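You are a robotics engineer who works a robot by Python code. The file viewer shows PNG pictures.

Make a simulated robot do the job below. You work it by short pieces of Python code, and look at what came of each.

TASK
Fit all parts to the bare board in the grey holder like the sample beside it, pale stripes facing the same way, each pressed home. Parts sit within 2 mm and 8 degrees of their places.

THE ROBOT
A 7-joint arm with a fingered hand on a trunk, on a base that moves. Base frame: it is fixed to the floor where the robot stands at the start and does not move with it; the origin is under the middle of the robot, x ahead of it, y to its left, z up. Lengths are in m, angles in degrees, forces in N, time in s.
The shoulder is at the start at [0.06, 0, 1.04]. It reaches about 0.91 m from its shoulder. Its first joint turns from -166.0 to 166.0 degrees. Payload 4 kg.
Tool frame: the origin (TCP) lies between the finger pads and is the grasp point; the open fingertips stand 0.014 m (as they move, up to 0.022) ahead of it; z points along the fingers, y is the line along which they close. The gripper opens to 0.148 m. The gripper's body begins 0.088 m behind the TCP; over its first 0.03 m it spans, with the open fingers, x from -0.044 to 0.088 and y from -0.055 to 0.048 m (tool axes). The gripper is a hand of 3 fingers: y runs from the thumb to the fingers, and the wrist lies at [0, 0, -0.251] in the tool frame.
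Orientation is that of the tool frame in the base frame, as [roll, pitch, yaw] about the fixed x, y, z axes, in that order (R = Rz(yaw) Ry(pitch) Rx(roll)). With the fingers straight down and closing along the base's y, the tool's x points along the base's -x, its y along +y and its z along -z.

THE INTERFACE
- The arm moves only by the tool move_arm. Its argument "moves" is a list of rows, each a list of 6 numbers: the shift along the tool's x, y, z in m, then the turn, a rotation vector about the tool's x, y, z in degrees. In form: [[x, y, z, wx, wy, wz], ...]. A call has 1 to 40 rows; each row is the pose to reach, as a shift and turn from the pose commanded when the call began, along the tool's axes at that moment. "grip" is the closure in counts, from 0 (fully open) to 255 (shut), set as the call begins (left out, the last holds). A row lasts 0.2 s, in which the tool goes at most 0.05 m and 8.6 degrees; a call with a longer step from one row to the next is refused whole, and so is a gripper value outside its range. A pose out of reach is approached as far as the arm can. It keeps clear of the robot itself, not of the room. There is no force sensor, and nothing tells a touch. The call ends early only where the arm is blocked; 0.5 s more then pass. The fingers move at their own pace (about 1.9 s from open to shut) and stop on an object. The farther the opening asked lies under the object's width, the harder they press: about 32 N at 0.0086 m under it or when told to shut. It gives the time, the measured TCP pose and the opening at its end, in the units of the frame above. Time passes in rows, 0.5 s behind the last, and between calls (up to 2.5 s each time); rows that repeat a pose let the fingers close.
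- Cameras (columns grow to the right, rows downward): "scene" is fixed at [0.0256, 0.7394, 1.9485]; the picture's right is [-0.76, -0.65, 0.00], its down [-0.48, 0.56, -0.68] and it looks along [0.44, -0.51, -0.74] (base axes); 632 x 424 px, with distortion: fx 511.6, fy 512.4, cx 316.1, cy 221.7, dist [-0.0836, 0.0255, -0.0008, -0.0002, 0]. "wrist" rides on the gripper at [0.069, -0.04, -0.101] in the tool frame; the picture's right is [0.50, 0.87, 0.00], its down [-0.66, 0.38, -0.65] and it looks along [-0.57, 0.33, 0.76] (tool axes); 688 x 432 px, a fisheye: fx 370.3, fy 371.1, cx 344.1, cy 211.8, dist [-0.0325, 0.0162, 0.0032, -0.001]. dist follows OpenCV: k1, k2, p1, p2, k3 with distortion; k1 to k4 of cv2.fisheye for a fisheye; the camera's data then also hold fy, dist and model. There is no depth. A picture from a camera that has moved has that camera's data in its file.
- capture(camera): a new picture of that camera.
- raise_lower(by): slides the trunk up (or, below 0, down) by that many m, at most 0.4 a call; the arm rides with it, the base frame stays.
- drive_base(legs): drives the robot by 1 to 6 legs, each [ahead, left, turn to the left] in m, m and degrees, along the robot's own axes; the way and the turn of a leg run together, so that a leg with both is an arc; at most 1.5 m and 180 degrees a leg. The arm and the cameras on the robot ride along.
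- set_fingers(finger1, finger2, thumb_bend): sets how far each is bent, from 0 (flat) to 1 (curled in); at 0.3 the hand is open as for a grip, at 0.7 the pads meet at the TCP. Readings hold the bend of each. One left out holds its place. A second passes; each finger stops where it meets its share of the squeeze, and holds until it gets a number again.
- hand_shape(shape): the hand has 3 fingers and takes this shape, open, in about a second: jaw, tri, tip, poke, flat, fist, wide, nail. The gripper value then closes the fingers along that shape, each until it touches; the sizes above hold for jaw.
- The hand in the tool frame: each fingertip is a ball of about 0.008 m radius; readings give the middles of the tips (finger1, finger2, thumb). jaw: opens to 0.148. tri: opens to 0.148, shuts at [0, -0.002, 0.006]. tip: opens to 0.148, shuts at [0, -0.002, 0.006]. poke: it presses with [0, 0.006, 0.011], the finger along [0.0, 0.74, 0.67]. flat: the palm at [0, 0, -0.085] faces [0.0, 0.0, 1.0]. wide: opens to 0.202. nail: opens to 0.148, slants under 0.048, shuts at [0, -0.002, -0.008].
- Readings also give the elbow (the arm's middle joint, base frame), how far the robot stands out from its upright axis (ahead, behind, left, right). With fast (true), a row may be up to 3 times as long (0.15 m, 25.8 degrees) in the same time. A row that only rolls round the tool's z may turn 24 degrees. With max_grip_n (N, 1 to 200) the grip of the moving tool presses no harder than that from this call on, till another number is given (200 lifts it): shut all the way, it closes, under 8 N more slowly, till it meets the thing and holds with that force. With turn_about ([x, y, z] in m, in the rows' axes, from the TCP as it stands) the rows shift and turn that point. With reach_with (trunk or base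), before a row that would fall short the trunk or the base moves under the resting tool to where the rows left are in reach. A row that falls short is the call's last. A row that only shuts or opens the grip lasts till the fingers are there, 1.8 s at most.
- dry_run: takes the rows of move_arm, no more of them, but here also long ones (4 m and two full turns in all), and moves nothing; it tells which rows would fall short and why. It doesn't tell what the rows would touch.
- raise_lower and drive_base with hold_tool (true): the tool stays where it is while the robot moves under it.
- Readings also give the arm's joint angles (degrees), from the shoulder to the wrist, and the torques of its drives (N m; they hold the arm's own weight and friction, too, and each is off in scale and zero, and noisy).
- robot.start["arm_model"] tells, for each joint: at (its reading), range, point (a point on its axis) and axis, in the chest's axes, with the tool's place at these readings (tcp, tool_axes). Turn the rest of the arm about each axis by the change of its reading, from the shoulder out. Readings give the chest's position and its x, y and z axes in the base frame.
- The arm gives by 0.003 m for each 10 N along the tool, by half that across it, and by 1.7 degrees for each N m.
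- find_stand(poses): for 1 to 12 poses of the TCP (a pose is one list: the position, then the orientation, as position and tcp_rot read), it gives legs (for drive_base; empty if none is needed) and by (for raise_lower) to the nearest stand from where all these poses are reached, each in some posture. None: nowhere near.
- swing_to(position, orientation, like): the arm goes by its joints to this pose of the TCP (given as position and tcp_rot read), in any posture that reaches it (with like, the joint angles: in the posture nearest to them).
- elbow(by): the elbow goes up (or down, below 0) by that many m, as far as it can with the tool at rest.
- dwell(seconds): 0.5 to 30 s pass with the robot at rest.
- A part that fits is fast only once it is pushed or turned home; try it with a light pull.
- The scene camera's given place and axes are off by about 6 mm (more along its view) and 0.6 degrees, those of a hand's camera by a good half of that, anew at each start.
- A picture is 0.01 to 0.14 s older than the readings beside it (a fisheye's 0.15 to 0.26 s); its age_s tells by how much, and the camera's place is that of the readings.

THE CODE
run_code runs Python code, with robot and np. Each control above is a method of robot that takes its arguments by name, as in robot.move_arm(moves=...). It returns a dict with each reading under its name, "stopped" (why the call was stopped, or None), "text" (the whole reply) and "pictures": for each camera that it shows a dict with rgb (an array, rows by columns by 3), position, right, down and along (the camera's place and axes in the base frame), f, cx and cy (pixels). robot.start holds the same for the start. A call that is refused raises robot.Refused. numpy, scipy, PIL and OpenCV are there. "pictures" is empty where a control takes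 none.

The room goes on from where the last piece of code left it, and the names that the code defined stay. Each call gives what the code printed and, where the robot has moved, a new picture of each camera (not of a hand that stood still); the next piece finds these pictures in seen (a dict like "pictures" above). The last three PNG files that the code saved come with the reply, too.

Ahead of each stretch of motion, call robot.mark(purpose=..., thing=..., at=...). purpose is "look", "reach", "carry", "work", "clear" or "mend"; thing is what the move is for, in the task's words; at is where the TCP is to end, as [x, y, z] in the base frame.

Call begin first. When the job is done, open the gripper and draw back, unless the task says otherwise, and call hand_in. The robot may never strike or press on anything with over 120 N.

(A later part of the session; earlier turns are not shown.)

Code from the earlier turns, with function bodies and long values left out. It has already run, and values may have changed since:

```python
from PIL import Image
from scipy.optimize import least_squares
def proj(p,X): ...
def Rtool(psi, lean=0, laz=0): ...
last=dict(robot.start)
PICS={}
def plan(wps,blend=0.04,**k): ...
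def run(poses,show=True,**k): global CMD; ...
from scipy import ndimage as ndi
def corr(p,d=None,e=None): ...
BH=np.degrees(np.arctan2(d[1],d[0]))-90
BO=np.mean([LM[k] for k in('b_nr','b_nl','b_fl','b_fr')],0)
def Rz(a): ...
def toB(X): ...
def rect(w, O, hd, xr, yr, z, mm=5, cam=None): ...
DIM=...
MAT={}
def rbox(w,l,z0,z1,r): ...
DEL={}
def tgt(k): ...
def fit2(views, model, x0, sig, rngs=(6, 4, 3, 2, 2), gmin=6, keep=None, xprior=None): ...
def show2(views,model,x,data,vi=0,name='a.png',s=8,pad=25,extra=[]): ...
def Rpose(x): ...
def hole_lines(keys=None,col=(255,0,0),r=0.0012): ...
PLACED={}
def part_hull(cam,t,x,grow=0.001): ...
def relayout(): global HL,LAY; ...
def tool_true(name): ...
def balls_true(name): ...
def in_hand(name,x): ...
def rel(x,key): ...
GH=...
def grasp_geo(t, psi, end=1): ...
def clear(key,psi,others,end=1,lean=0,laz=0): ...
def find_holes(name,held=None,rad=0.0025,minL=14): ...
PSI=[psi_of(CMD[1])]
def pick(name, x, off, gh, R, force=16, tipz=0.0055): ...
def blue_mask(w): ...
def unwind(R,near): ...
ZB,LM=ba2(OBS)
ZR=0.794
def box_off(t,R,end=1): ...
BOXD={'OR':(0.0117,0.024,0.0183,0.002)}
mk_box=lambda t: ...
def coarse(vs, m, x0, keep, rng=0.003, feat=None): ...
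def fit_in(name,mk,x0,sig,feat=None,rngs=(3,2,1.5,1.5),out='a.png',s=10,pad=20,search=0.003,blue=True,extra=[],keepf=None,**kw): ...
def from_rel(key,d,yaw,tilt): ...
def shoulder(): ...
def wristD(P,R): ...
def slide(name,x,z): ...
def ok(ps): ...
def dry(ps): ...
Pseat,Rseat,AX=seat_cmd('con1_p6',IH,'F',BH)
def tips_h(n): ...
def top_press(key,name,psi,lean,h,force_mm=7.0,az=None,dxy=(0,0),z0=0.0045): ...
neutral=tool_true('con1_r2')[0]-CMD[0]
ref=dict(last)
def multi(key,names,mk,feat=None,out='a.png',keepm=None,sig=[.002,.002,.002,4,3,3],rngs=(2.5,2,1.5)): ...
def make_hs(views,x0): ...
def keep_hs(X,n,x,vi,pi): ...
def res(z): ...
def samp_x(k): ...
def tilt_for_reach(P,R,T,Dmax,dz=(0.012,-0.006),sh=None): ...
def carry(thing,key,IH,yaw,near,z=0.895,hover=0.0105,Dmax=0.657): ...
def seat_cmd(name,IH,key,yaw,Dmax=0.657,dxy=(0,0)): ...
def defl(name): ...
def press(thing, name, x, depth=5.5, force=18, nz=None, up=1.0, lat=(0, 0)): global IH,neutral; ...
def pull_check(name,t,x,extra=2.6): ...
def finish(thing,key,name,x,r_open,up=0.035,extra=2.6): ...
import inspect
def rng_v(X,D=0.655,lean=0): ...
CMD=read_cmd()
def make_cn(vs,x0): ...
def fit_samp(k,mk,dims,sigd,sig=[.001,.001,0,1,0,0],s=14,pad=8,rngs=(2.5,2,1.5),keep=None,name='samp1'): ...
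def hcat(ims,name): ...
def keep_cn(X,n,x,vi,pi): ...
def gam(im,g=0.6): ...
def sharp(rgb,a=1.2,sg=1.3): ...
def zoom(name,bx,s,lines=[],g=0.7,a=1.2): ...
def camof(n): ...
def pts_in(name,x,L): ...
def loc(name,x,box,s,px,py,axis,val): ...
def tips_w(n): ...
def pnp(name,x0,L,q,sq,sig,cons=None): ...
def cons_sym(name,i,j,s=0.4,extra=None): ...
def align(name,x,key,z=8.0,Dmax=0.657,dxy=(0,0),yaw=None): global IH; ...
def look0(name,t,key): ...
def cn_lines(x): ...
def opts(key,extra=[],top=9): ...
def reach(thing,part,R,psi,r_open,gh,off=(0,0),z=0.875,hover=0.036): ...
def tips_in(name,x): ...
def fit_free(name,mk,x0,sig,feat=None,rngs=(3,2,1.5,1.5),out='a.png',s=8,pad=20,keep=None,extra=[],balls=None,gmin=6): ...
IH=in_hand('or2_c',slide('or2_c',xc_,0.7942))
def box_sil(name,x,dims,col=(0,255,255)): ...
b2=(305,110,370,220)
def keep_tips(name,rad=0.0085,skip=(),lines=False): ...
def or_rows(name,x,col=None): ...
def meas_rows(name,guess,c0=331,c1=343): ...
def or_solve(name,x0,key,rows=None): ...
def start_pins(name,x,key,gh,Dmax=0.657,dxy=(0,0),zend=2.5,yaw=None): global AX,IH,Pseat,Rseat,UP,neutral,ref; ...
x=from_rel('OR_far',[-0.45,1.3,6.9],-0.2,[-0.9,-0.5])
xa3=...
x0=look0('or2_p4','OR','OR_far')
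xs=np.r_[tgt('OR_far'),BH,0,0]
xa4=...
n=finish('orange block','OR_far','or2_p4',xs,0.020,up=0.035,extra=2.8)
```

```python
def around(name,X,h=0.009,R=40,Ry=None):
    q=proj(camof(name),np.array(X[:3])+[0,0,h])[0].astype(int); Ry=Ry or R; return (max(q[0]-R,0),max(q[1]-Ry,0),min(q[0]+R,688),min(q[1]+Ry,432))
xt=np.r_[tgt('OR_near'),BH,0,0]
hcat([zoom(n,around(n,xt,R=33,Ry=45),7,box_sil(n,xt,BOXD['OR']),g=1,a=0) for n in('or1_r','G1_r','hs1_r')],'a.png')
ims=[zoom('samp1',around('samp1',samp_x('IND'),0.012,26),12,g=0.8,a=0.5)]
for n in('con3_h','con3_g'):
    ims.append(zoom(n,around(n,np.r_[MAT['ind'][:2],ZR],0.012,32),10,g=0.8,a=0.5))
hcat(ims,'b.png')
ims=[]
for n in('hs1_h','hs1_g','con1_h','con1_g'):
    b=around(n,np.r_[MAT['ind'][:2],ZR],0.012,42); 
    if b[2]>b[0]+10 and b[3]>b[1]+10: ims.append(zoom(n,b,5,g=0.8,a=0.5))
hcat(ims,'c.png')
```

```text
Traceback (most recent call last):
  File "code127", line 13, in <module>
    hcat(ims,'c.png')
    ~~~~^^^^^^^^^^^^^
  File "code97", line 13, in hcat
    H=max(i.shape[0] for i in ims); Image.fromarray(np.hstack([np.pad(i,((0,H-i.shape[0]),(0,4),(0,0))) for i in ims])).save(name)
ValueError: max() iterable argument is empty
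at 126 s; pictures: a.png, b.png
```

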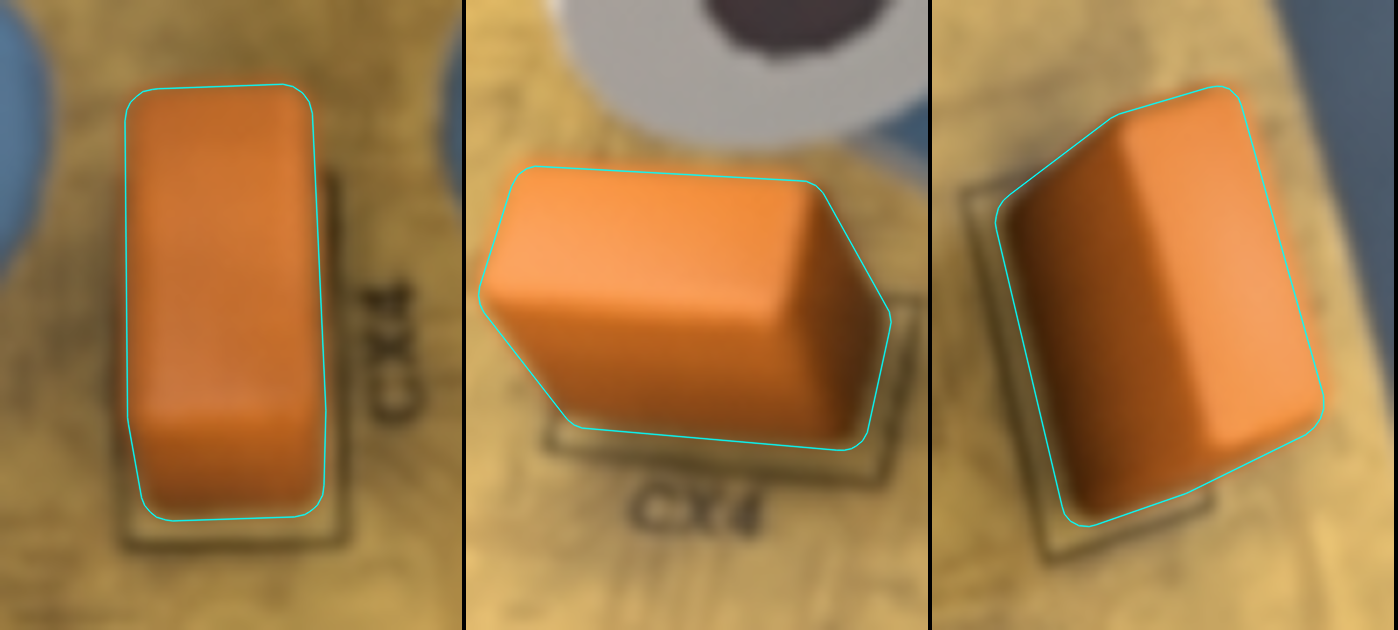

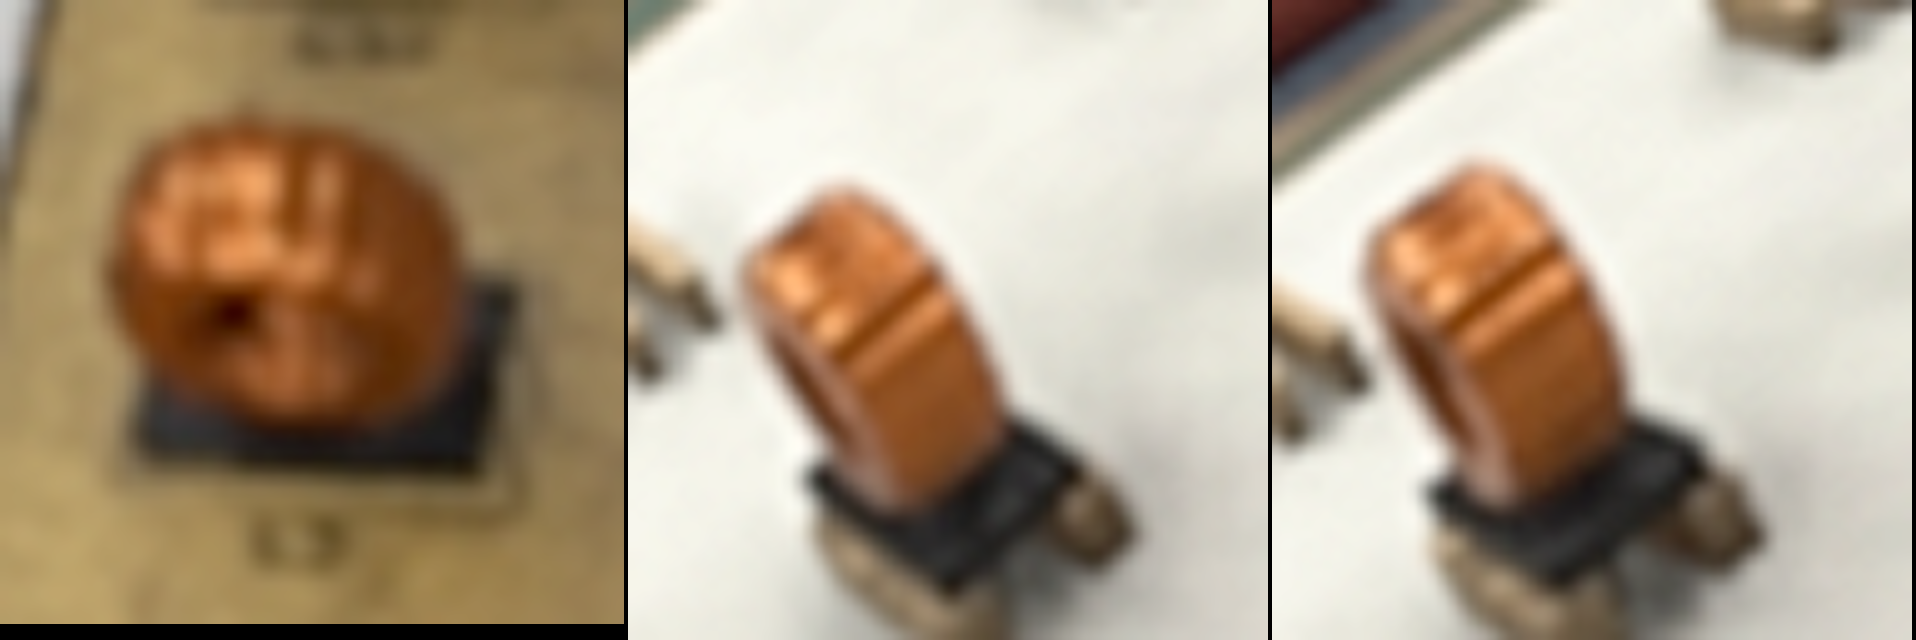

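```python
INDD=(0.016,0.026,0.003,0.025,0.012,0.0155,0.002)  # base w,l,h; wheel D, thickness, centre height, edge radius
def wheel(D,T,zc,r,n=40):
    a=np.linspace(0,2*np.pi,n,endpoint=False); P=[]
    for s in(-1,1):
        for b in np.linspace(0,np.pi/2,4):
            rr=D/2-r+r*np.cos(b); P.append(np.c_[np.full(n,s*(T/2-r+r*np.sin(b))),rr*np.cos(a),zc+rr*np.sin(a)])
    return np.vstack(P)
def make_ind(vs,x0):
    def m(x,vi):
        w_,l,h,D,T,zc,r=(x[6:13] if len(x)>6 else INDD); R=Rpose(x)
        return [wheel(D,T,zc,r)@R.T+x[:3],rbox(w_,l,0,h,0.0003)@R.T+x[:3]],[]
    return m
xs_,im=fit_samp('IND',make_ind,INDD,[.002,.002,.001,.002,.002,.002,.0005],rngs=(3,2.5,2,1.5),s=12); ims=[im]
for n in('con3_h','con3_g'):
    vs=[(PICS[n],camof(n),None,None)]; x0=np.r_[MAT['ind'][:2],ZR,21.7,0,0,xs_[6:]]; m=make_ind(vs,x0); x0=coarse(vs,m,x0,lambda X,*a:np.ones(len(X),bool),0.005)
    x,sd,data,e=fit2(vs,m,x0,[.003,.003,0,2,0,0,.001,.001,.001,.001,.002,.001,.0005],rngs=(3,2,1.5)); print(x[:4],(x[6:]*1e3).round(1),e); ims.append(show2(vs,m,x,data,name=None,s=10,pad=8))
hcat(ims,'a.png')
```

```text
IND d [-0.01  0.48  0.  ] dims [16.09 26.53  3.75 24.32 11.21 15.84  2.14] sd [0.76 0.48 1.22 0.33 0.74 0.73 0.5 ] e 0.13
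[ 0.647   0.1373  0.794  22.5287] [15.9 26.1  3.3 24.3 11.8 14.9  2.4] 0.09267710605331334
[ 0.6481  0.1342  0.794  21.7976] [16.3 26.2  3.5 24.4 12.1 15.3  2.3] 0.08363690671584811
at 126 s; pictures: a.png
```

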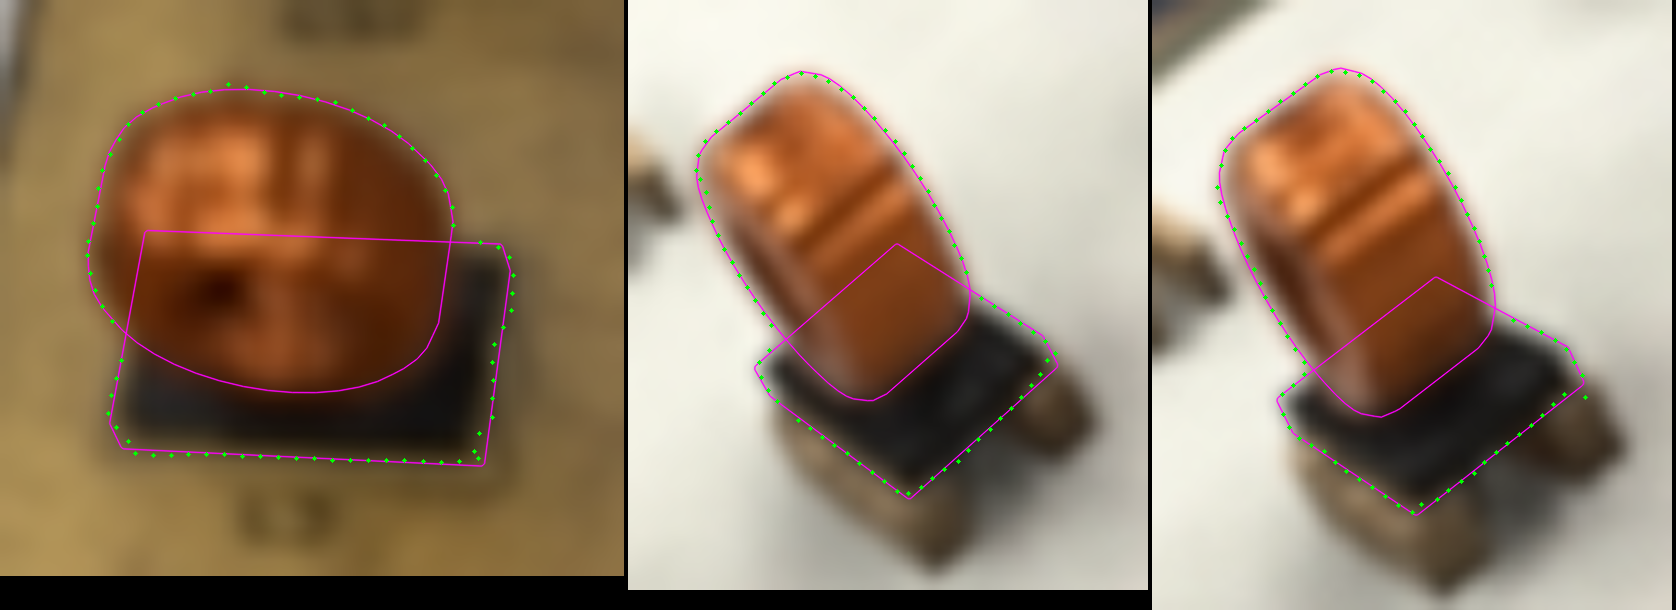

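```python
INDD=(0.016,0.026,0.003,0.024,0.012,0.015,0.002); DIM['IND']=('b',0.012,0.024,0.027); GH['IND']=0.020
for psi,end in((-120,1),(-240,0),(0,2),(-180,2),(-60,0)):
    print(psi,{k:round(float(v)*1e3,1) for k,v in clear('IND',psi,list(PLACED),end).items() if v<0.02})
print(grasp_geo('IND',-120,1))
```

```text
-120 {'CN1': 12.9, 'OR_far': 3.0}
-240 {'CN1': 9.7, 'OR_far': 6.6}
0 {'CN1': 9.7, 'OR_far': 3.0}
-180 {'OR_near': 15.2, 'CN1': 9.7, 'OR_far': 3.1}
-60 {'CN1': 12.9, 'OR_far': 3.1}
(array([-0.    , -0.0043]), 0.012702078521939953, 0.020166281755196306)
at 126 s; pictures: none, as the robot has not moved
```

```python
MAT['ind'][:2]=[0.6455,0.134]
R=Rtool(22-120); off=box_off('IND',R,1)
w=reach('coil','ind',R,22-120,0.022,GH['IND'],off,z=0.872,hover=0.032)
x=fit_in('ind_h',make_ind,np.r_[MAT['ind'][:2],ZR,22,0,0],[.003,.003,0,3,0,0],search=0.005,s=9)
```

```text
t 128.7 pos [0.6475, 0.1301, 0.8525] rot [-180.0, 0.3, 82.1] gap 0.0296 stopped None 
  q [-54.6, 45.0, -45.6, 95.8, 37.5, 55.8, 25.9] base [0.2462, -0.2472, 22.6] chest [0.2474, -0.2441, 1.0418]
ind_h cam in cmd frame [ 0.0691 -0.0388 -0.0998]
ind_h [ 0.6485  0.1354  0.794  22.4106  0.      0.    ] sd [0.06 0.07 0.  ] [0.4 0.  0. ] e 0.33 in tool [ 5.6 -0.9 56.9]
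at 129 s; pictures: scene, wrist, a.png
```

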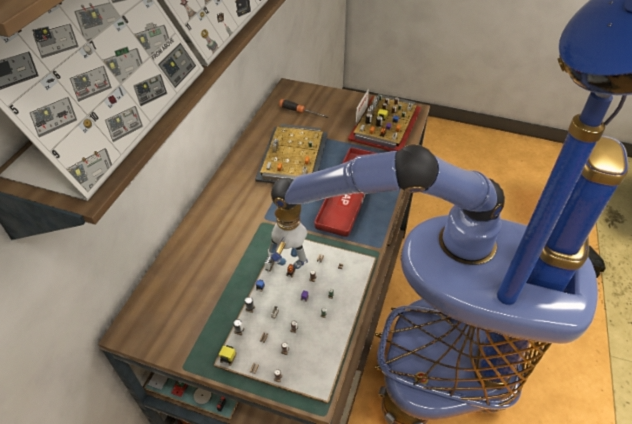

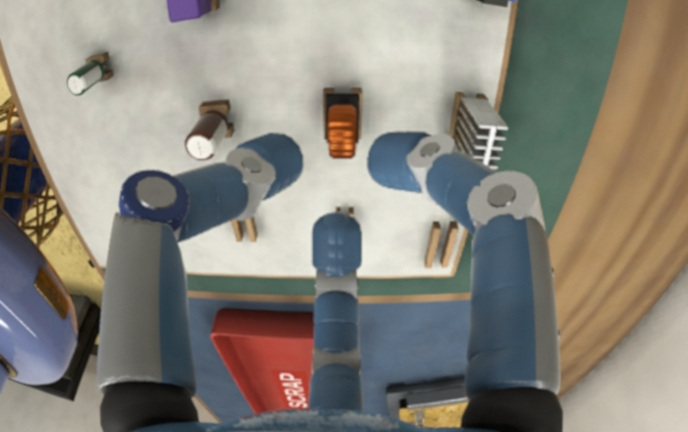

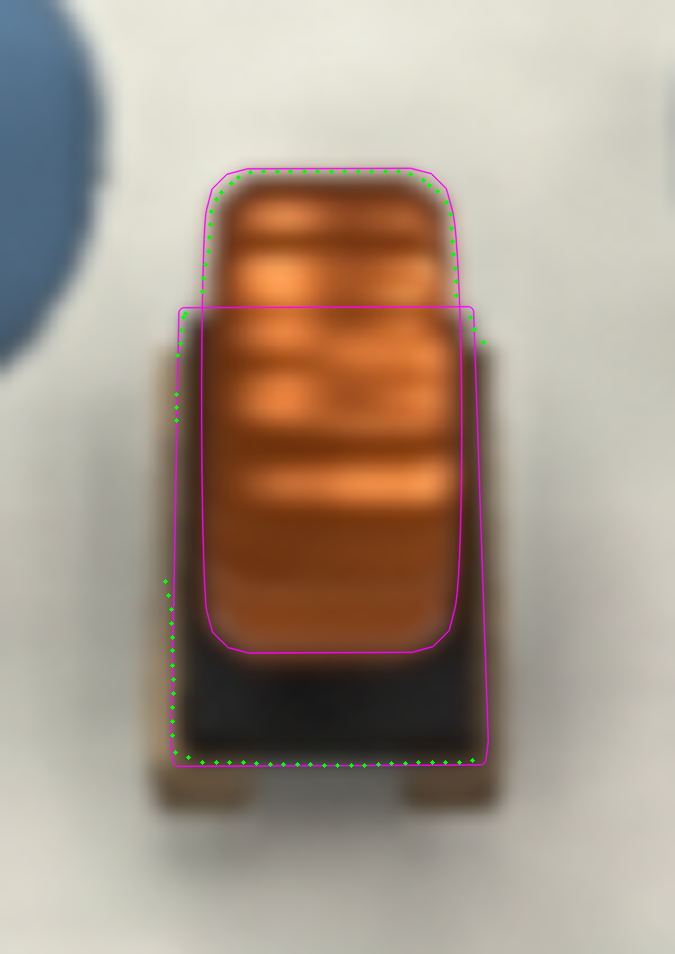

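```python
def make_ind(vs,x0):
    R0=Rpose(x0); cps=[R0.T@(v[1]['position']-np.array(x0[:3])) for v in vs]
    def m(x,vi):
        w_,l,h,D,T,zc,r=(x[6:13] if len(x)>6 else INDD); R=Rpose(x); c=cps[vi]; L=[]
        if abs(c[0])<0.03:
            d=np.hypot(c[1],c[2]-zc); a=np.arctan2(c[2]-zc,abs(c[1]))-np.arccos(D/2/d); y=np.sign(c[1])*D/2*np.cos(a); z=zc+D/2*np.sin(a)
            L=[np.array([[-T/2+r+.0003,y,z],[T/2-r-.0003,y,z]])@R.T+x[:3]]
        return [wheel(D,T,zc,r)@R.T+x[:3],rbox(w_,l,0,h,0.0003)@R.T+x[:3]],L
    return m
x=fit_in('ind_h',make_ind,slide('ind_h',x,0.7935),[.003,.003,0,3,0,0],search=0,out=None)
R=Rtool(x[3]-120); off=box_off('IND',R,1)
pick('ind_h',x,off,GH['IND'],R,force=10)
xg=fit_free('ind_g',make_ind,np.r_[x,INDD],[.002,.002,.0007,2,0,0,0,0,0,.0005,.0005,.0005,0],rngs=(4,3,2,1.5),out='b.png',s=7); print((xg[6:]*1e3).round(2))
xc=fit_free('ind_c',make_ind,xg,[.002,.002,.001,4,3,3]+[0]*7,keep=keep_tips('ind_c',0.009,skip=(1,),lines=True),rngs=(4,3,2,1.5),out='a.png',s=8)
```

```text
ind_h [ 0.6486  0.1352  0.7935 22.3933  0.      0.    ] sd [0.05 0.05 0.  ] [0.3 0.  0. ] e 0.19 in tool [ 5.4 -0.8 57.4]
correction mm [  1.5   1.3 -32.2]
ind_g cam in cmd frame [ 0.0692 -0.0385 -0.0996]
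t 131.1 pos [0.6485, 0.1313, 0.8194] rot [-180.0, 0.2, 82.1] gap 0.0144 stopped None 
  q [-52.7, 48.0, -42.9, 96.2, 39.7, 52.3, 24.4] base [0.2462, -0.2472, 22.6] chest [0.2473, -0.2442, 1.0417]
ind_c cam in cmd frame [ 0.0692 -0.0387 -0.0998]
[[0.0111, 0.0066, 0.0046], [-0.0111, 0.0063, 0.0052], [0.0004, -0.0134, 0.0051]]
ind_g [ 0.6477  0.1353  0.7961 22.526   0.      0.      0.016   0.026   0.003   0.0241  0.012   0.0144  0.002 ] sd [0.13 0.33 0.67] [0.3 0.  0. ] e 0.19 in tool [ 3.8 -2.5 22.3]
tips in part [[20.1, 6.7, 16.0], [0.2, -25.5, 16.1], [-18.9, 7.0, 16.5]]
[16.   26.    3.   24.11 11.97 14.41  2.  ]
ind_c [ 0.6469  0.1356  0.7952 24.2338  1.177  -0.9258  0.016   0.026   0.003   0.0241  0.012   0.0144  0.002 ] sd [0.1  0.16 0.38] [0.5 0.7 0.6] e 0.19 in tool [ 4.  -3.2 23.3]
tips in part [[12.6, 1.1, 18.4], [0.5, -17.6, 18.4], [-10.1, 2.7, 18.5]]
at 131 s; pictures: scene, wrist, b.png, a.png
```

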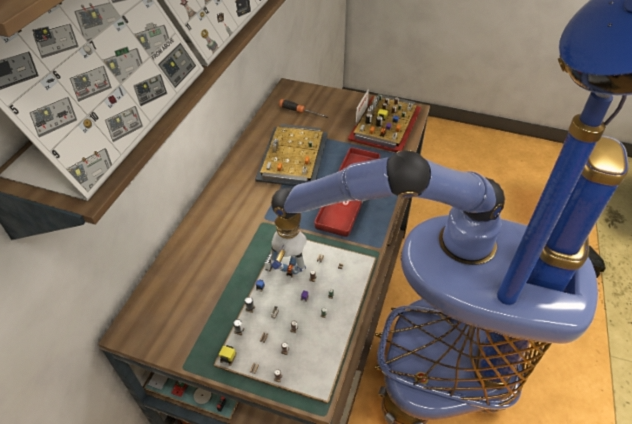

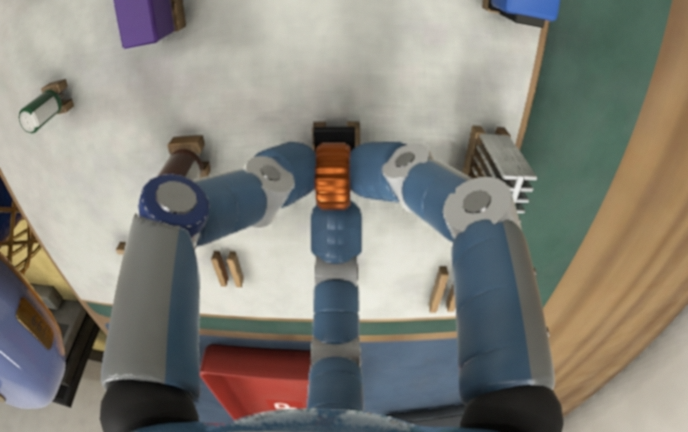

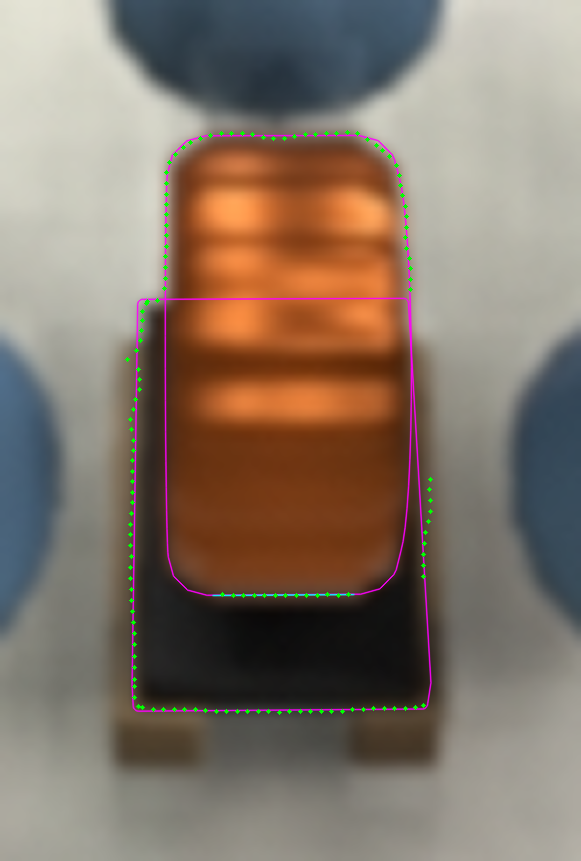

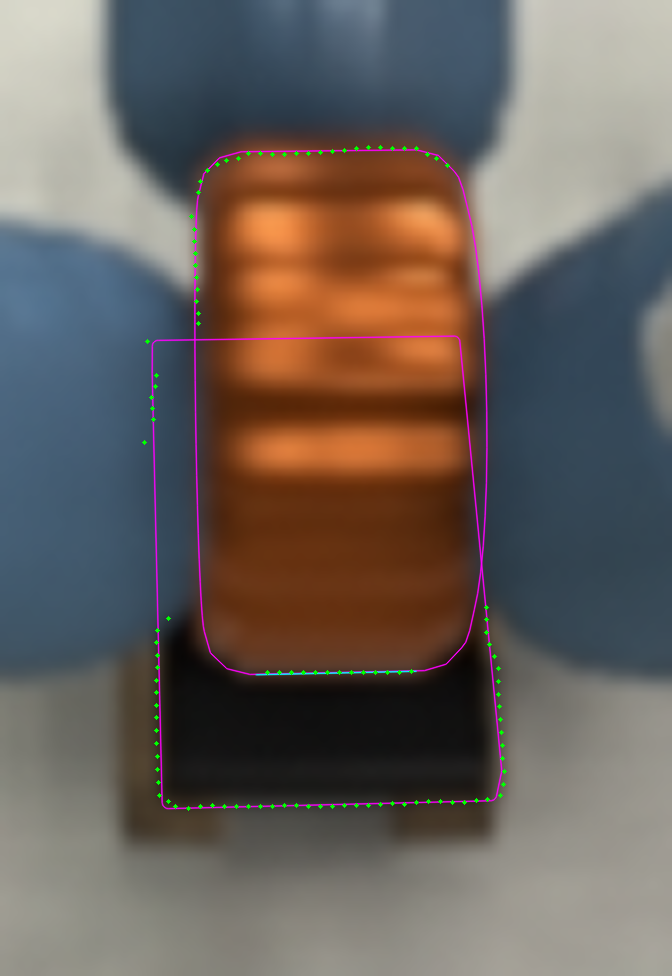

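```python
xg=fit_free('ind_g',make_ind,np.r_[slide('ind_g',xg[:6],0.794),INDD],[.002,.002,0,2,0,0,0.0003,0,0,.0005,.0005,.0005,0],rngs=(3,2,1.5),out=None); print((xg[6:]*1e3).round(2)); INDD2=tuple(xg[6:])
xc2=fit_free('ind_c',make_ind,np.r_[xc[:6],INDD2],[.002,.002,.001,4,3,3]+[0]*7,keep=keep_tips('ind_c',0.009,skip=(1,),lines=True),rngs=(3,2,1.5),out=None)
IH=in_hand('ind_c',xc[:6])
carry('coil','IND',IH,BH,-90,z=0.877,hover=0.0105)
x0=look0('ind_p','IND','IND')
for D_ in(tuple(xc[6:]),INDD2):
    xa=fit_free('ind_p',make_ind,np.r_[x0,D_],[.002,.002,.002,4,4,3]+[0]*7,keep=keep_tips('ind_p',0.009,skip=(1,),lines=True),rngs=(4,3,2,1.5),extra=hole_lines(['IND'])); print(rel(xa,'IND'))
```

```text
ind_g [ 0.6481  0.1342  0.794  22.6563  0.      0.      0.0165  0.026   0.003   0.0244  0.0121  0.0149  0.002 ] sd [0.04 0.05 0.  ] [0.3 0.  0. ] e 0.19 in tool [ 2.8 -2.  24.4]
tips in part [[20.2, 7.8, 18.1], [0.2, -24.4, 18.2], [-18.8, 8.1, 18.5]]
[16.46 26.    3.   24.44 12.14 14.92  2.  ]
ind_c [ 0.6473  0.1346  0.7929 24.3758  1.5434 -0.9867  0.0165  0.026   0.003   0.0244  0.0121  0.0149  0.002 ] sd [0.1  0.16 0.36] [0.5 0.7 0.6] e 0.17 in tool [ 3.  -2.7 25.6]
tips in part [[12.8, 2.3, 20.6], [0.7, -16.3, 20.7], [-9.8, 3.9, 20.7]]
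tilt 0.0 lean 1.7
t 134.4 pos [0.927, -0.1727, 0.8426] rot [-179.0, 1.2, 88.9] gap 0.0141 stopped None 
  q [2.8, 67.0, -40.5, 47.7, 36.7, 76.1, -8.5] base [0.2462, -0.2472, 22.6] chest [0.2474, -0.2443, 1.0419]
ind_p cam in cmd frame [ 0.0695 -0.039  -0.1014]
ind_p holes 6 med px 0.18 max 0.26 del [-0.74 -0.79  1.5   0.2   0.16 -0.34]
pred off mm [0.63 0.34 9.25] yaw -0.1 tilt [0.2 0. ]  tool-cmd mm [ 0.4   0.53 -1.27] [[0.0111, 0.0066, 0.0046], [-0.009, 0.0043, 0.0043], [0.0004, -0.0134, 0.0051]]
ind_p [ 0.9219 -0.1667  0.8209 30.1183 -5.1016 -0.9872  0.016   0.026   0.003   0.0241  0.012   0.0144  0.002 ] sd [0.13 0.16 0.43] [0.6 0.9 0.9] e 0.18 in tool [ 6.5 -4.9 19.7]
tips in part [[12.2, -3.1, 14.9], [-0.1, -19.1, 14.0], [-10.4, -2.0, 14.4]]
off mm [ 0.56  3.44 12.89] yaw -1.2 tilt [-4.9  1.8]
ind_p [ 0.923  -0.1682  0.8154 32.8952  4.085  -0.1181  0.0165  0.026   0.003   0.0244  0.0121  0.0149  0.002 ] sd [0.15 0.23 1.02] [0.7 2.5 1.8] e 0.25 in tool [ 5.2 -3.7 25.1]
tips in part [[13.2, 0.5, 19.7], [0.2, -14.8, 21.9], [-9.3, 2.8, 20.6]]
off mm [0.74 1.61 7.44] yaw 1.6 tilt [ 3.4 -2.2]
at 134 s; pictures: scene, wrist, a.png
```

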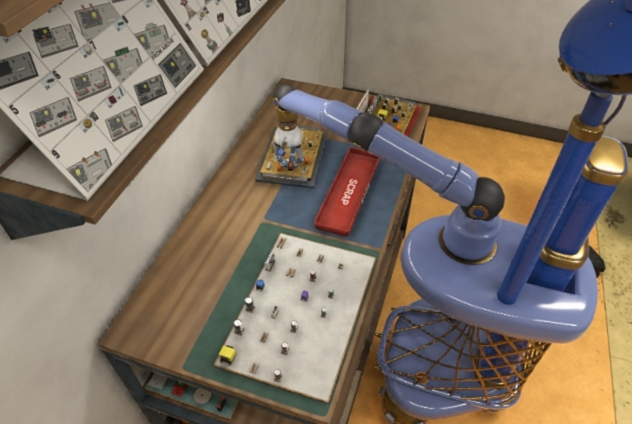

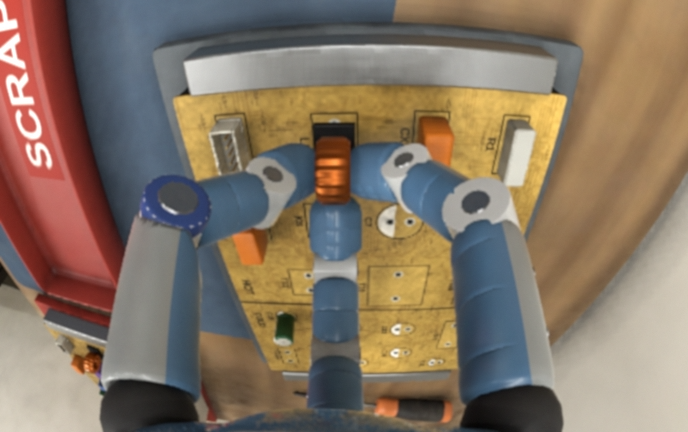

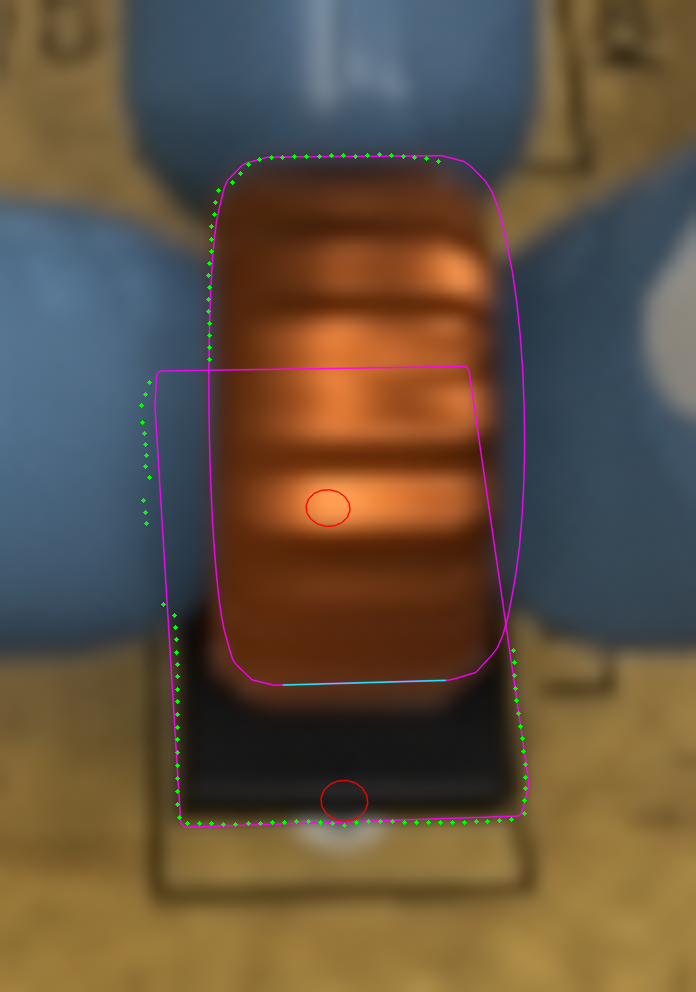

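```python
def lin(name): return (PICS[name]['rgb'].astype(float)/255)**2.2
def cross(name,p,n,rng=2.5,wid=3,gap=2.2,it=3):
    # half-way crossing between the colours on both sides of an edge near p, along n
    im=lin(name); p=np.array(p,float); n=np.array(n,float); t=np.array([-n[1],n[0]]); ts=np.arange(-6,6.01,0.1)
    P=np.mean([[ndi.map_coordinates(im[...,c],(p+k*t+ts[:,None]*n)[:,::-1].T,order=3) for c in range(3)] for k in np.linspace(-wid,wid,7)],0).T; o=0
    for _ in range(it):
        a=np.array([np.interp(o-gap,ts,P[:,c]) for c in range(3)]); b=np.array([np.interp(o+gap,ts,P[:,c]) for c in range(3)]); f=(P-a)@(b-a)/((b-a)@(b-a)); m=abs(ts-o)<=gap
        o=np.clip(ts[m][np.argmin(abs(f[m]-0.5))],-rng,rng)
    return p+o*n
def ind_rows(name,x,D=INDD):
    c=camof(name); R=Rpose(x); q=proj(c,wheel(D[3],D[4],D[5],D[6],n=120)@R.T+x[:3]); b=pts_in(name,x,[[0,D[1]/2,0]])[0]; return np.array([b[1],q[:,1].min(),q[:,1].max()])
for n,x_ in(('ind_g',xg),('ind_c',xc),('ind_p',x0)): print(n,ind_rows(n,x_).round(1))
im=PICS['ind_p']['rgb']; print([(r,im[r,334].tolist()) for r in list(range(120,128))+list(range(133,143))+list(range(198,211))])
hcat([zoom(n,(300,108,370,220),8,g=0.6,a=0.3) for n in('ind_g','ind_c','ind_p')],'a.png')
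```

```text
ind_g [127.7 145.1 209.8]
ind_c [125.5 143.1 208.8]
ind_p [125.5 143.1 208.8]
[(120, [144, 137, 119]), (121, [119, 116, 105]), (122, [79, 77, 71]), (123, [41, 40, 35]), (124, [29, 27, 24]), (125, [35, 34, 32]), (126, [37, 36, 36]), (127, [30, 29, 29]), (133, [22, 22, 21]), (134, [24, 21, 20]), (135, [33, 24, 20]), (136, [50, 33, 24]), (137, [68, 39, 25]), (138, [80, 43, 24]), (139, [88, 45, 22]), (140, [90, 45, 20]), (141, [90, 43, 17]), (142, [88, 40, 13]), (198, [93, 49, 21]), (199, [99, 53, 25]), (200, [94, 52, 27]), (201, [81, 46, 27]), (202, [67, 41, 29]), (203, [55, 38, 34]), (204, [53, 47, 50]), (205, [55, 60, 70]), (206, [57, 70, 85]), (207, [58, 76, 93]), (208, [60, 79, 98]), (209, [65, 83, 103]), (210, [71, 89, 109])]
at 134 s; pictures: a.png
```

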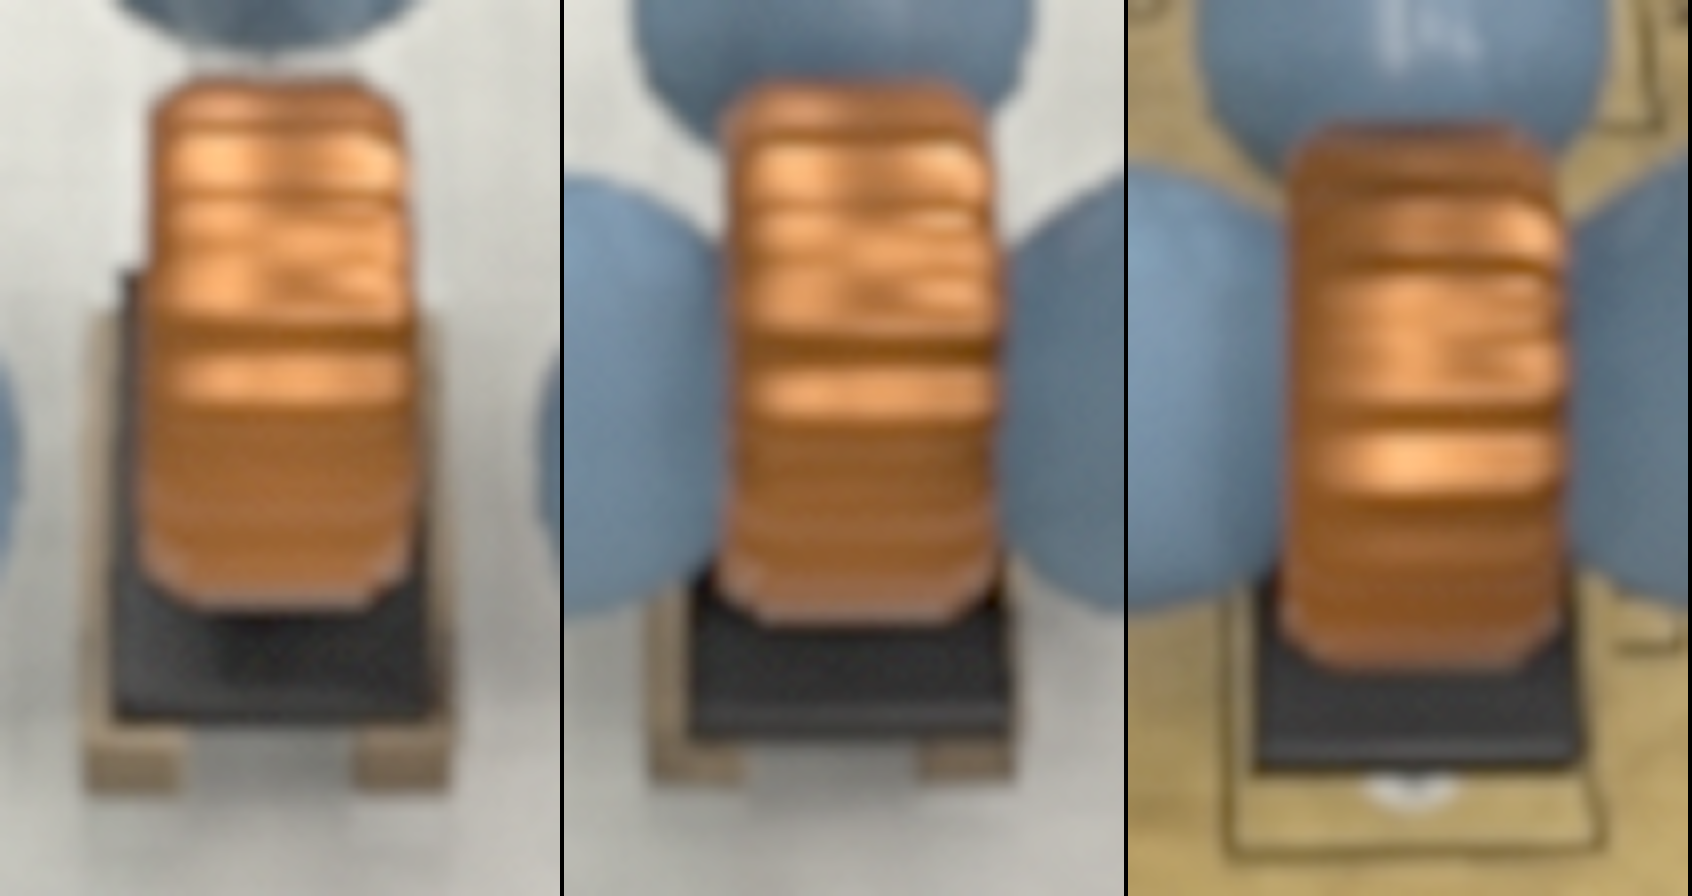

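```python
def ind_meas(name,g): return np.array([cross(name,(334,g[0]),(0,1),wid=2)[1] if name!='ind_p' else cross(name,(323,g[0]),(0,1),wid=2)[1],cross(name,(334,g[1]),(0,1),wid=5)[1],cross(name,(334,g[2]),(0,1),wid=4)[1]])
og=ind_meas('ind_g',(128,144,210)); oc=ind_meas('ind_c',(126,142,209)); op=ind_meas('ind_p',(122,137,204)); print(og,oc,op)
def ind_solve(name,x0,o,D,ztip=None,sz=0.6,hd=BH,fixz=False):
    def mkx(z):
        x=np.array(x0[:6],float); x[:3]+=Rz(hd)@[0,z[0]*1e-3,z[1]*1e-3]; x[4:6]+=(Rz(hd)@[z[2],0,0])[:2]; return x
    def res(z):
        x=mkx(z); T=(tips_w(name)-x[:3])@Rpose(x)*1e3; return np.r_[(ind_rows(name,x,D)-o)/0.4,z[1]/10,0 if ztip is None else ((T[0,2]+T[2,2])/2-ztip)/sz]
    s=least_squares(res,np.zeros(3),jac='3-point'); x=mkx(s.x); print(name,x,s.fun.round(1)); tips_in(name,x); return x
for D_ in(INDD,INDD2):
    print(D_); ind_solve('ind_g',xg,og,D_,hd=22.5); ind_solve('ind_c',xc,oc,D_,hd=22.5); xp=ind_solve('ind_p',x0,op,D_); print(rel(xp,'IND'))
```

```text
[127.8 144.5 209.9] [125.6 142.5 207.6] [121.7 136.9 205.1]
(0.016, 0.026, 0.003, 0.024, 0.012, 0.015, 0.002)
ind_g [ 0.6479  0.1345  0.7952 22.6563 -2.1907 -0.9074] [-0.   0.  -0.   0.1  0. ]
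tips in part [[20.2, 6.7, 17.2], [0.2, -25.4, 16.0], [-18.8, 7.1, 17.7]]
ind_c [ 0.6472  0.1349  0.794  24.2338 -0.147  -1.4742] [-0.  -0.   0.  -0.1  0. ]
tips in part [[12.6, 1.4, 19.6], [0.5, -17.2, 19.1], [-10.0, 3.0, 19.7]]
ind_p [ 0.9222 -0.1671  0.8205 31.1353 -5.5324 -3.3598] [-0.   0.  -0.   0.3  0. ]
tips in part [[12.6, -3.3, 14.9], [-0.1, -19.1, 13.9], [-10.1, -1.8, 15.2]]
off mm [ 0.63  2.95 12.45] yaw -0.1 tilt [-6.5  0. ]
(np.float64(0.016463437786903106), np.float64(0.026), np.float64(0.003), np.float64(0.024438378419774053), np.float64(0.012135910188129583), np.float64(0.014920272069168794), np.float64(0.002))
ind_g [ 0.6482  0.1339  0.7932 22.6563  0.3617  0.1498] [ 0.  -0.   0.  -0.1  0. ]
tips in part [[20.2, 8.3, 18.8], [0.2, -23.9, 19.2], [-18.8, 8.6, 19.2]]
ind_c [ 0.6475  0.1343  0.7921 24.2338  2.5372 -0.3624] [-0.  -0.   0.  -0.3  0. ]
tips in part [[12.7, 3.1, 21.4], [0.6, -15.6, 21.8], [-10.0, 4.7, 21.4]]
ind_p [ 0.9226 -0.1677  0.8185 31.1353 -3.6765 -2.2321] [-0.   0.  -0.   0.1  0. ]
tips in part [[12.6, -2.1, 17.0], [-0.1, -17.9, 16.6], [-10.1, -0.5, 17.2]]
off mm [ 0.63  2.17 10.52] yaw -0.1 tilt [-4.3  0. ]
at 134 s; pictures: none, as the robot has not moved
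```

```python
INDD=INDD2
def keep_ind(name):
    T=tips_w(name)
    def k(X,n,x,vi,pi):
        Xl=(X-x[:3])@Rpose(x)
        if pi==1: return Xl[:,1]>0.006
        if pi==0: return (abs(Xl[:,0])>0.0045)&(np.linalg.norm(X-T[0],axis=1)>0.010)&(np.linalg.norm(X-T[2],axis=1)>0.010)
        return np.ones(len(X),bool)
    return k
x=from_rel('IND',[0.6,2.0,10.2],0,[-4.8,0])
xa=fit_free('ind_p',make_ind,x,[.001,.001,0,3,1,1.5],keep=keep_ind('ind_p'),rngs=(2,1.5,1.5),extra=hole_lines(['IND'])); print(rel(xa,'IND'))
```

```text
ind_p [ 0.9223 -0.168   0.8182 29.6528 -4.3329 -1.0534] sd [0.14 0.09 0.  ] [0.7 0.6 1. ] e 0.14 in tool [ 5.3 -4.5 22.4]
tips in part [[12.6, -1.8, 17.6], [0.4, -17.9, 17.0], [-10.1, -0.8, 17.3]]
off mm [ 0.23  2.14 10.2 ] yaw -1.6 tilt [-4.2  1.3]
at 134 s; pictures: a.png
```

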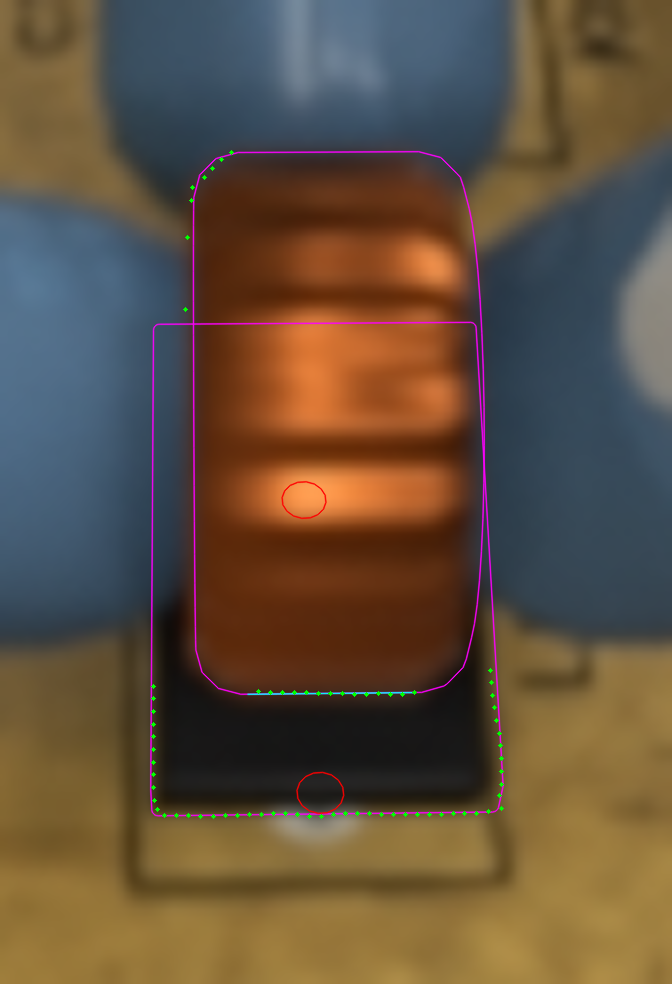

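```python
x=from_rel('IND',[0.3,2.1,10.2],-1.0,[-4.5,2.0])
align('ind_p',x,'IND',7.5)
x0=look0('ind_p2','IND','IND')
xa=fit_free('ind_p2',make_ind,x0,[.001,.001,0,2,1,1],keep=keep_ind('ind_p2'),rngs=(2,1.5,1.5),extra=hole_lines(['IND'])); print(rel(xa,'IND')); print(PICS['ind_p2']['holes'].keys())
```

```text
part tilt for reach 0.0 hand lean 3.8
t 135.3 pos [0.9286, -0.1766, 0.8373] rot [-178.4, -3.3, 90.1] gap 0.015 stopped None 
  q [6.1, 67.0, -37.8, 46.8, 38.9, 76.9, -11.9] base [0.2462, -0.2472, 22.6] chest [0.2475, -0.2444, 1.0419]
ind_p2 cam in cmd frame [ 0.0691 -0.0389 -0.1002]
ind_p2 holes 7 med px 0.21 max 0.45 del [-0.96 -0.35 -1.62 -0.5  -0.1   0.01]
pred off mm [-0.2   0.84  9.28] yaw -0.0 tilt [-0.2 -0. ]  tool-cmd mm [-0.26  1.21  0.54] [[0.0111, 0.0066, 0.0046], [-0.0098, 0.0053, 0.0045], [0.0004, -0.0134, 0.0051]]
ind_p2 [ 0.9221 -0.1694  0.8173 31.0402  1.2266  0.2112] sd [0.15 0.12 0.  ] [0.7 0.8 0.9] e 0.19 in tool [ 5.2 -4.9 22.4]
tips in part [[12.9, -1.6, 17.7], [1.0, -18.9, 17.1], [-9.8, -0.5, 17.3]]
off mm [-0.65  1.01  9.28] yaw -0.2 tilt [ 1.2 -0.5]
dict_keys([('K_near', 0), ('K_near', 1), ('YEL', 0), ('YEL', 1), ('B_a', 0), ('B_a', 1), ('BLUE', 0)])
at 135 s; pictures: scene, wrist, a.png
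```

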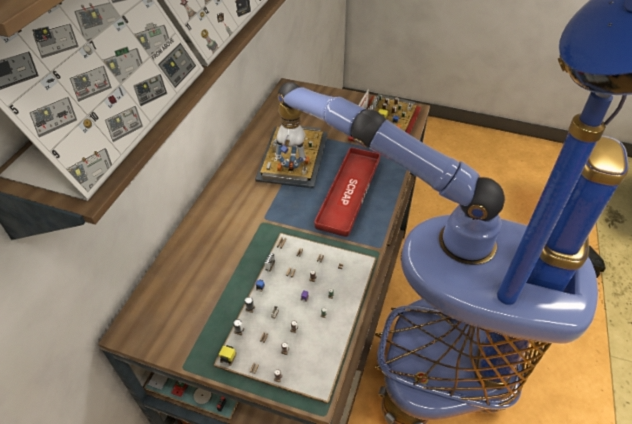

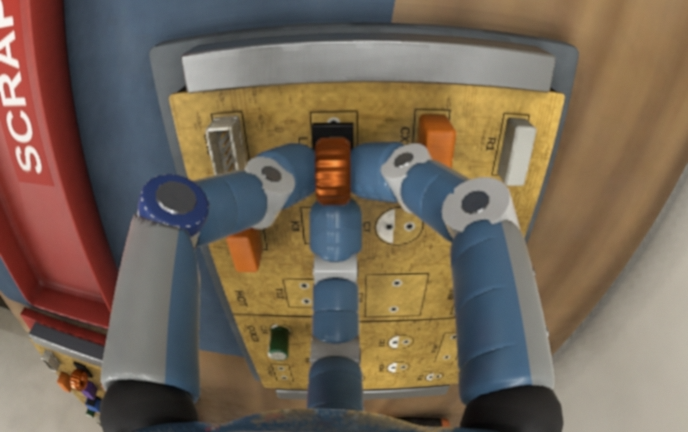

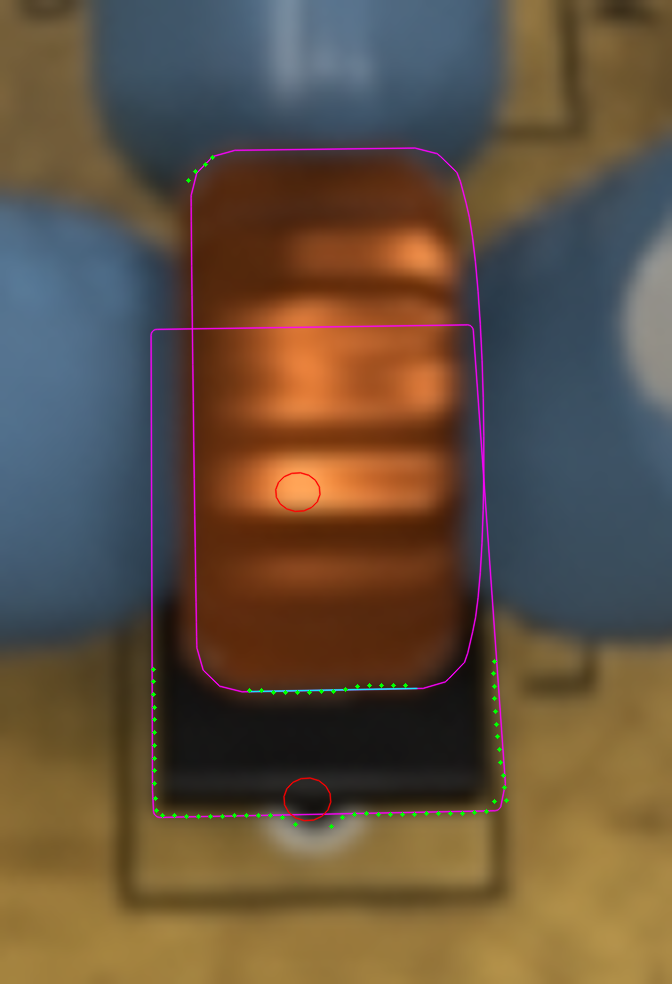

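```python
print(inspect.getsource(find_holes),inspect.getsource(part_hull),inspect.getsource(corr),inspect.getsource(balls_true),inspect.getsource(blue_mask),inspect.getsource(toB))
print([(n,len(PICS[n].get('holes',[]))) for n in PICS if n in DEL])
print('HL z',np.round([v[2] if len(v)>2 else 0 for v in HL.values()],4)[:6])
im=rect(PICS['bare1'],BO,BH,(-0.1,0.1),(-0.14,0.14),ZB,4,cam=camof('bare1')); Image.fromarray(im).save('a.png')
```

```text
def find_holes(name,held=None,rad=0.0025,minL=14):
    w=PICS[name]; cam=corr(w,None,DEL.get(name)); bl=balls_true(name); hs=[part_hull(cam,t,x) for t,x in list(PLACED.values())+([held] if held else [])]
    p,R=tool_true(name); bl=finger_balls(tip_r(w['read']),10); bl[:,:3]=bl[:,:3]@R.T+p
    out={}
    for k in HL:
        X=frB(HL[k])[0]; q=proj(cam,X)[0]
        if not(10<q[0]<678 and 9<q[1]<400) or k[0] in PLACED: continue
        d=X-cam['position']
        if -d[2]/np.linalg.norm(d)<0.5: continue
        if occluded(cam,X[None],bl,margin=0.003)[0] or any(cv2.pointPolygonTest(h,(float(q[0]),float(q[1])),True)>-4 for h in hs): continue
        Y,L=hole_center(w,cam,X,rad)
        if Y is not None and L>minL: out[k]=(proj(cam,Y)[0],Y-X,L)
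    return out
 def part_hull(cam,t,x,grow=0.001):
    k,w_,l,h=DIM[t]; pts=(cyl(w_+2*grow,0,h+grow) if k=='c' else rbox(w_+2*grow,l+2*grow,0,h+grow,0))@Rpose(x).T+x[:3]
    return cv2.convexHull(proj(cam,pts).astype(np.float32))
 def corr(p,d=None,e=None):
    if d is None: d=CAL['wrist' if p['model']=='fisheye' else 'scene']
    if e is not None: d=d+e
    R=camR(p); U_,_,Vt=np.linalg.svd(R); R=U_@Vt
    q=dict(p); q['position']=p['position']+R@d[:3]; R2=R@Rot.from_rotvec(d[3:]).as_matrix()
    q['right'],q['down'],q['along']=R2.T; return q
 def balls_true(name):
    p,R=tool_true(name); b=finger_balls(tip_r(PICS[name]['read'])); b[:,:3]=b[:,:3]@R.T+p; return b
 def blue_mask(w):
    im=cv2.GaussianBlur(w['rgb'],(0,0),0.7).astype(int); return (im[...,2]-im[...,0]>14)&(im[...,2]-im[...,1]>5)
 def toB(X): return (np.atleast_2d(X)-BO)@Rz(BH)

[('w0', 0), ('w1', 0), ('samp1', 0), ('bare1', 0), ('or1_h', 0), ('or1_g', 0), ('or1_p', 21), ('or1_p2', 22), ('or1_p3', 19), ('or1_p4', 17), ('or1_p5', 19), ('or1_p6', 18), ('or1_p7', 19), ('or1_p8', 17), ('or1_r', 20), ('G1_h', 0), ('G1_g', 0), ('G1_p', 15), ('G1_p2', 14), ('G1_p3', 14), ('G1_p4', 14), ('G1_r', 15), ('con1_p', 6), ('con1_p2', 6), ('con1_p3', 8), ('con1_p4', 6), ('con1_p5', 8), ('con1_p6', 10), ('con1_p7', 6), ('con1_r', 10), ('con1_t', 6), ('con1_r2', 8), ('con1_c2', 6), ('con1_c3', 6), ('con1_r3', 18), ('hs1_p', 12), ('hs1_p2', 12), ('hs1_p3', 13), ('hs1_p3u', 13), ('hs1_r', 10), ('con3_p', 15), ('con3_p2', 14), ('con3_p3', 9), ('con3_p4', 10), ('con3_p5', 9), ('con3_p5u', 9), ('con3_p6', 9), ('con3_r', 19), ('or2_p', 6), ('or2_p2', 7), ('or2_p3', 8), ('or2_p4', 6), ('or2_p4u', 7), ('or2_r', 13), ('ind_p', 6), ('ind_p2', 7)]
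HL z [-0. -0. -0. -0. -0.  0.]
at 135 s; pictures: a.png
```

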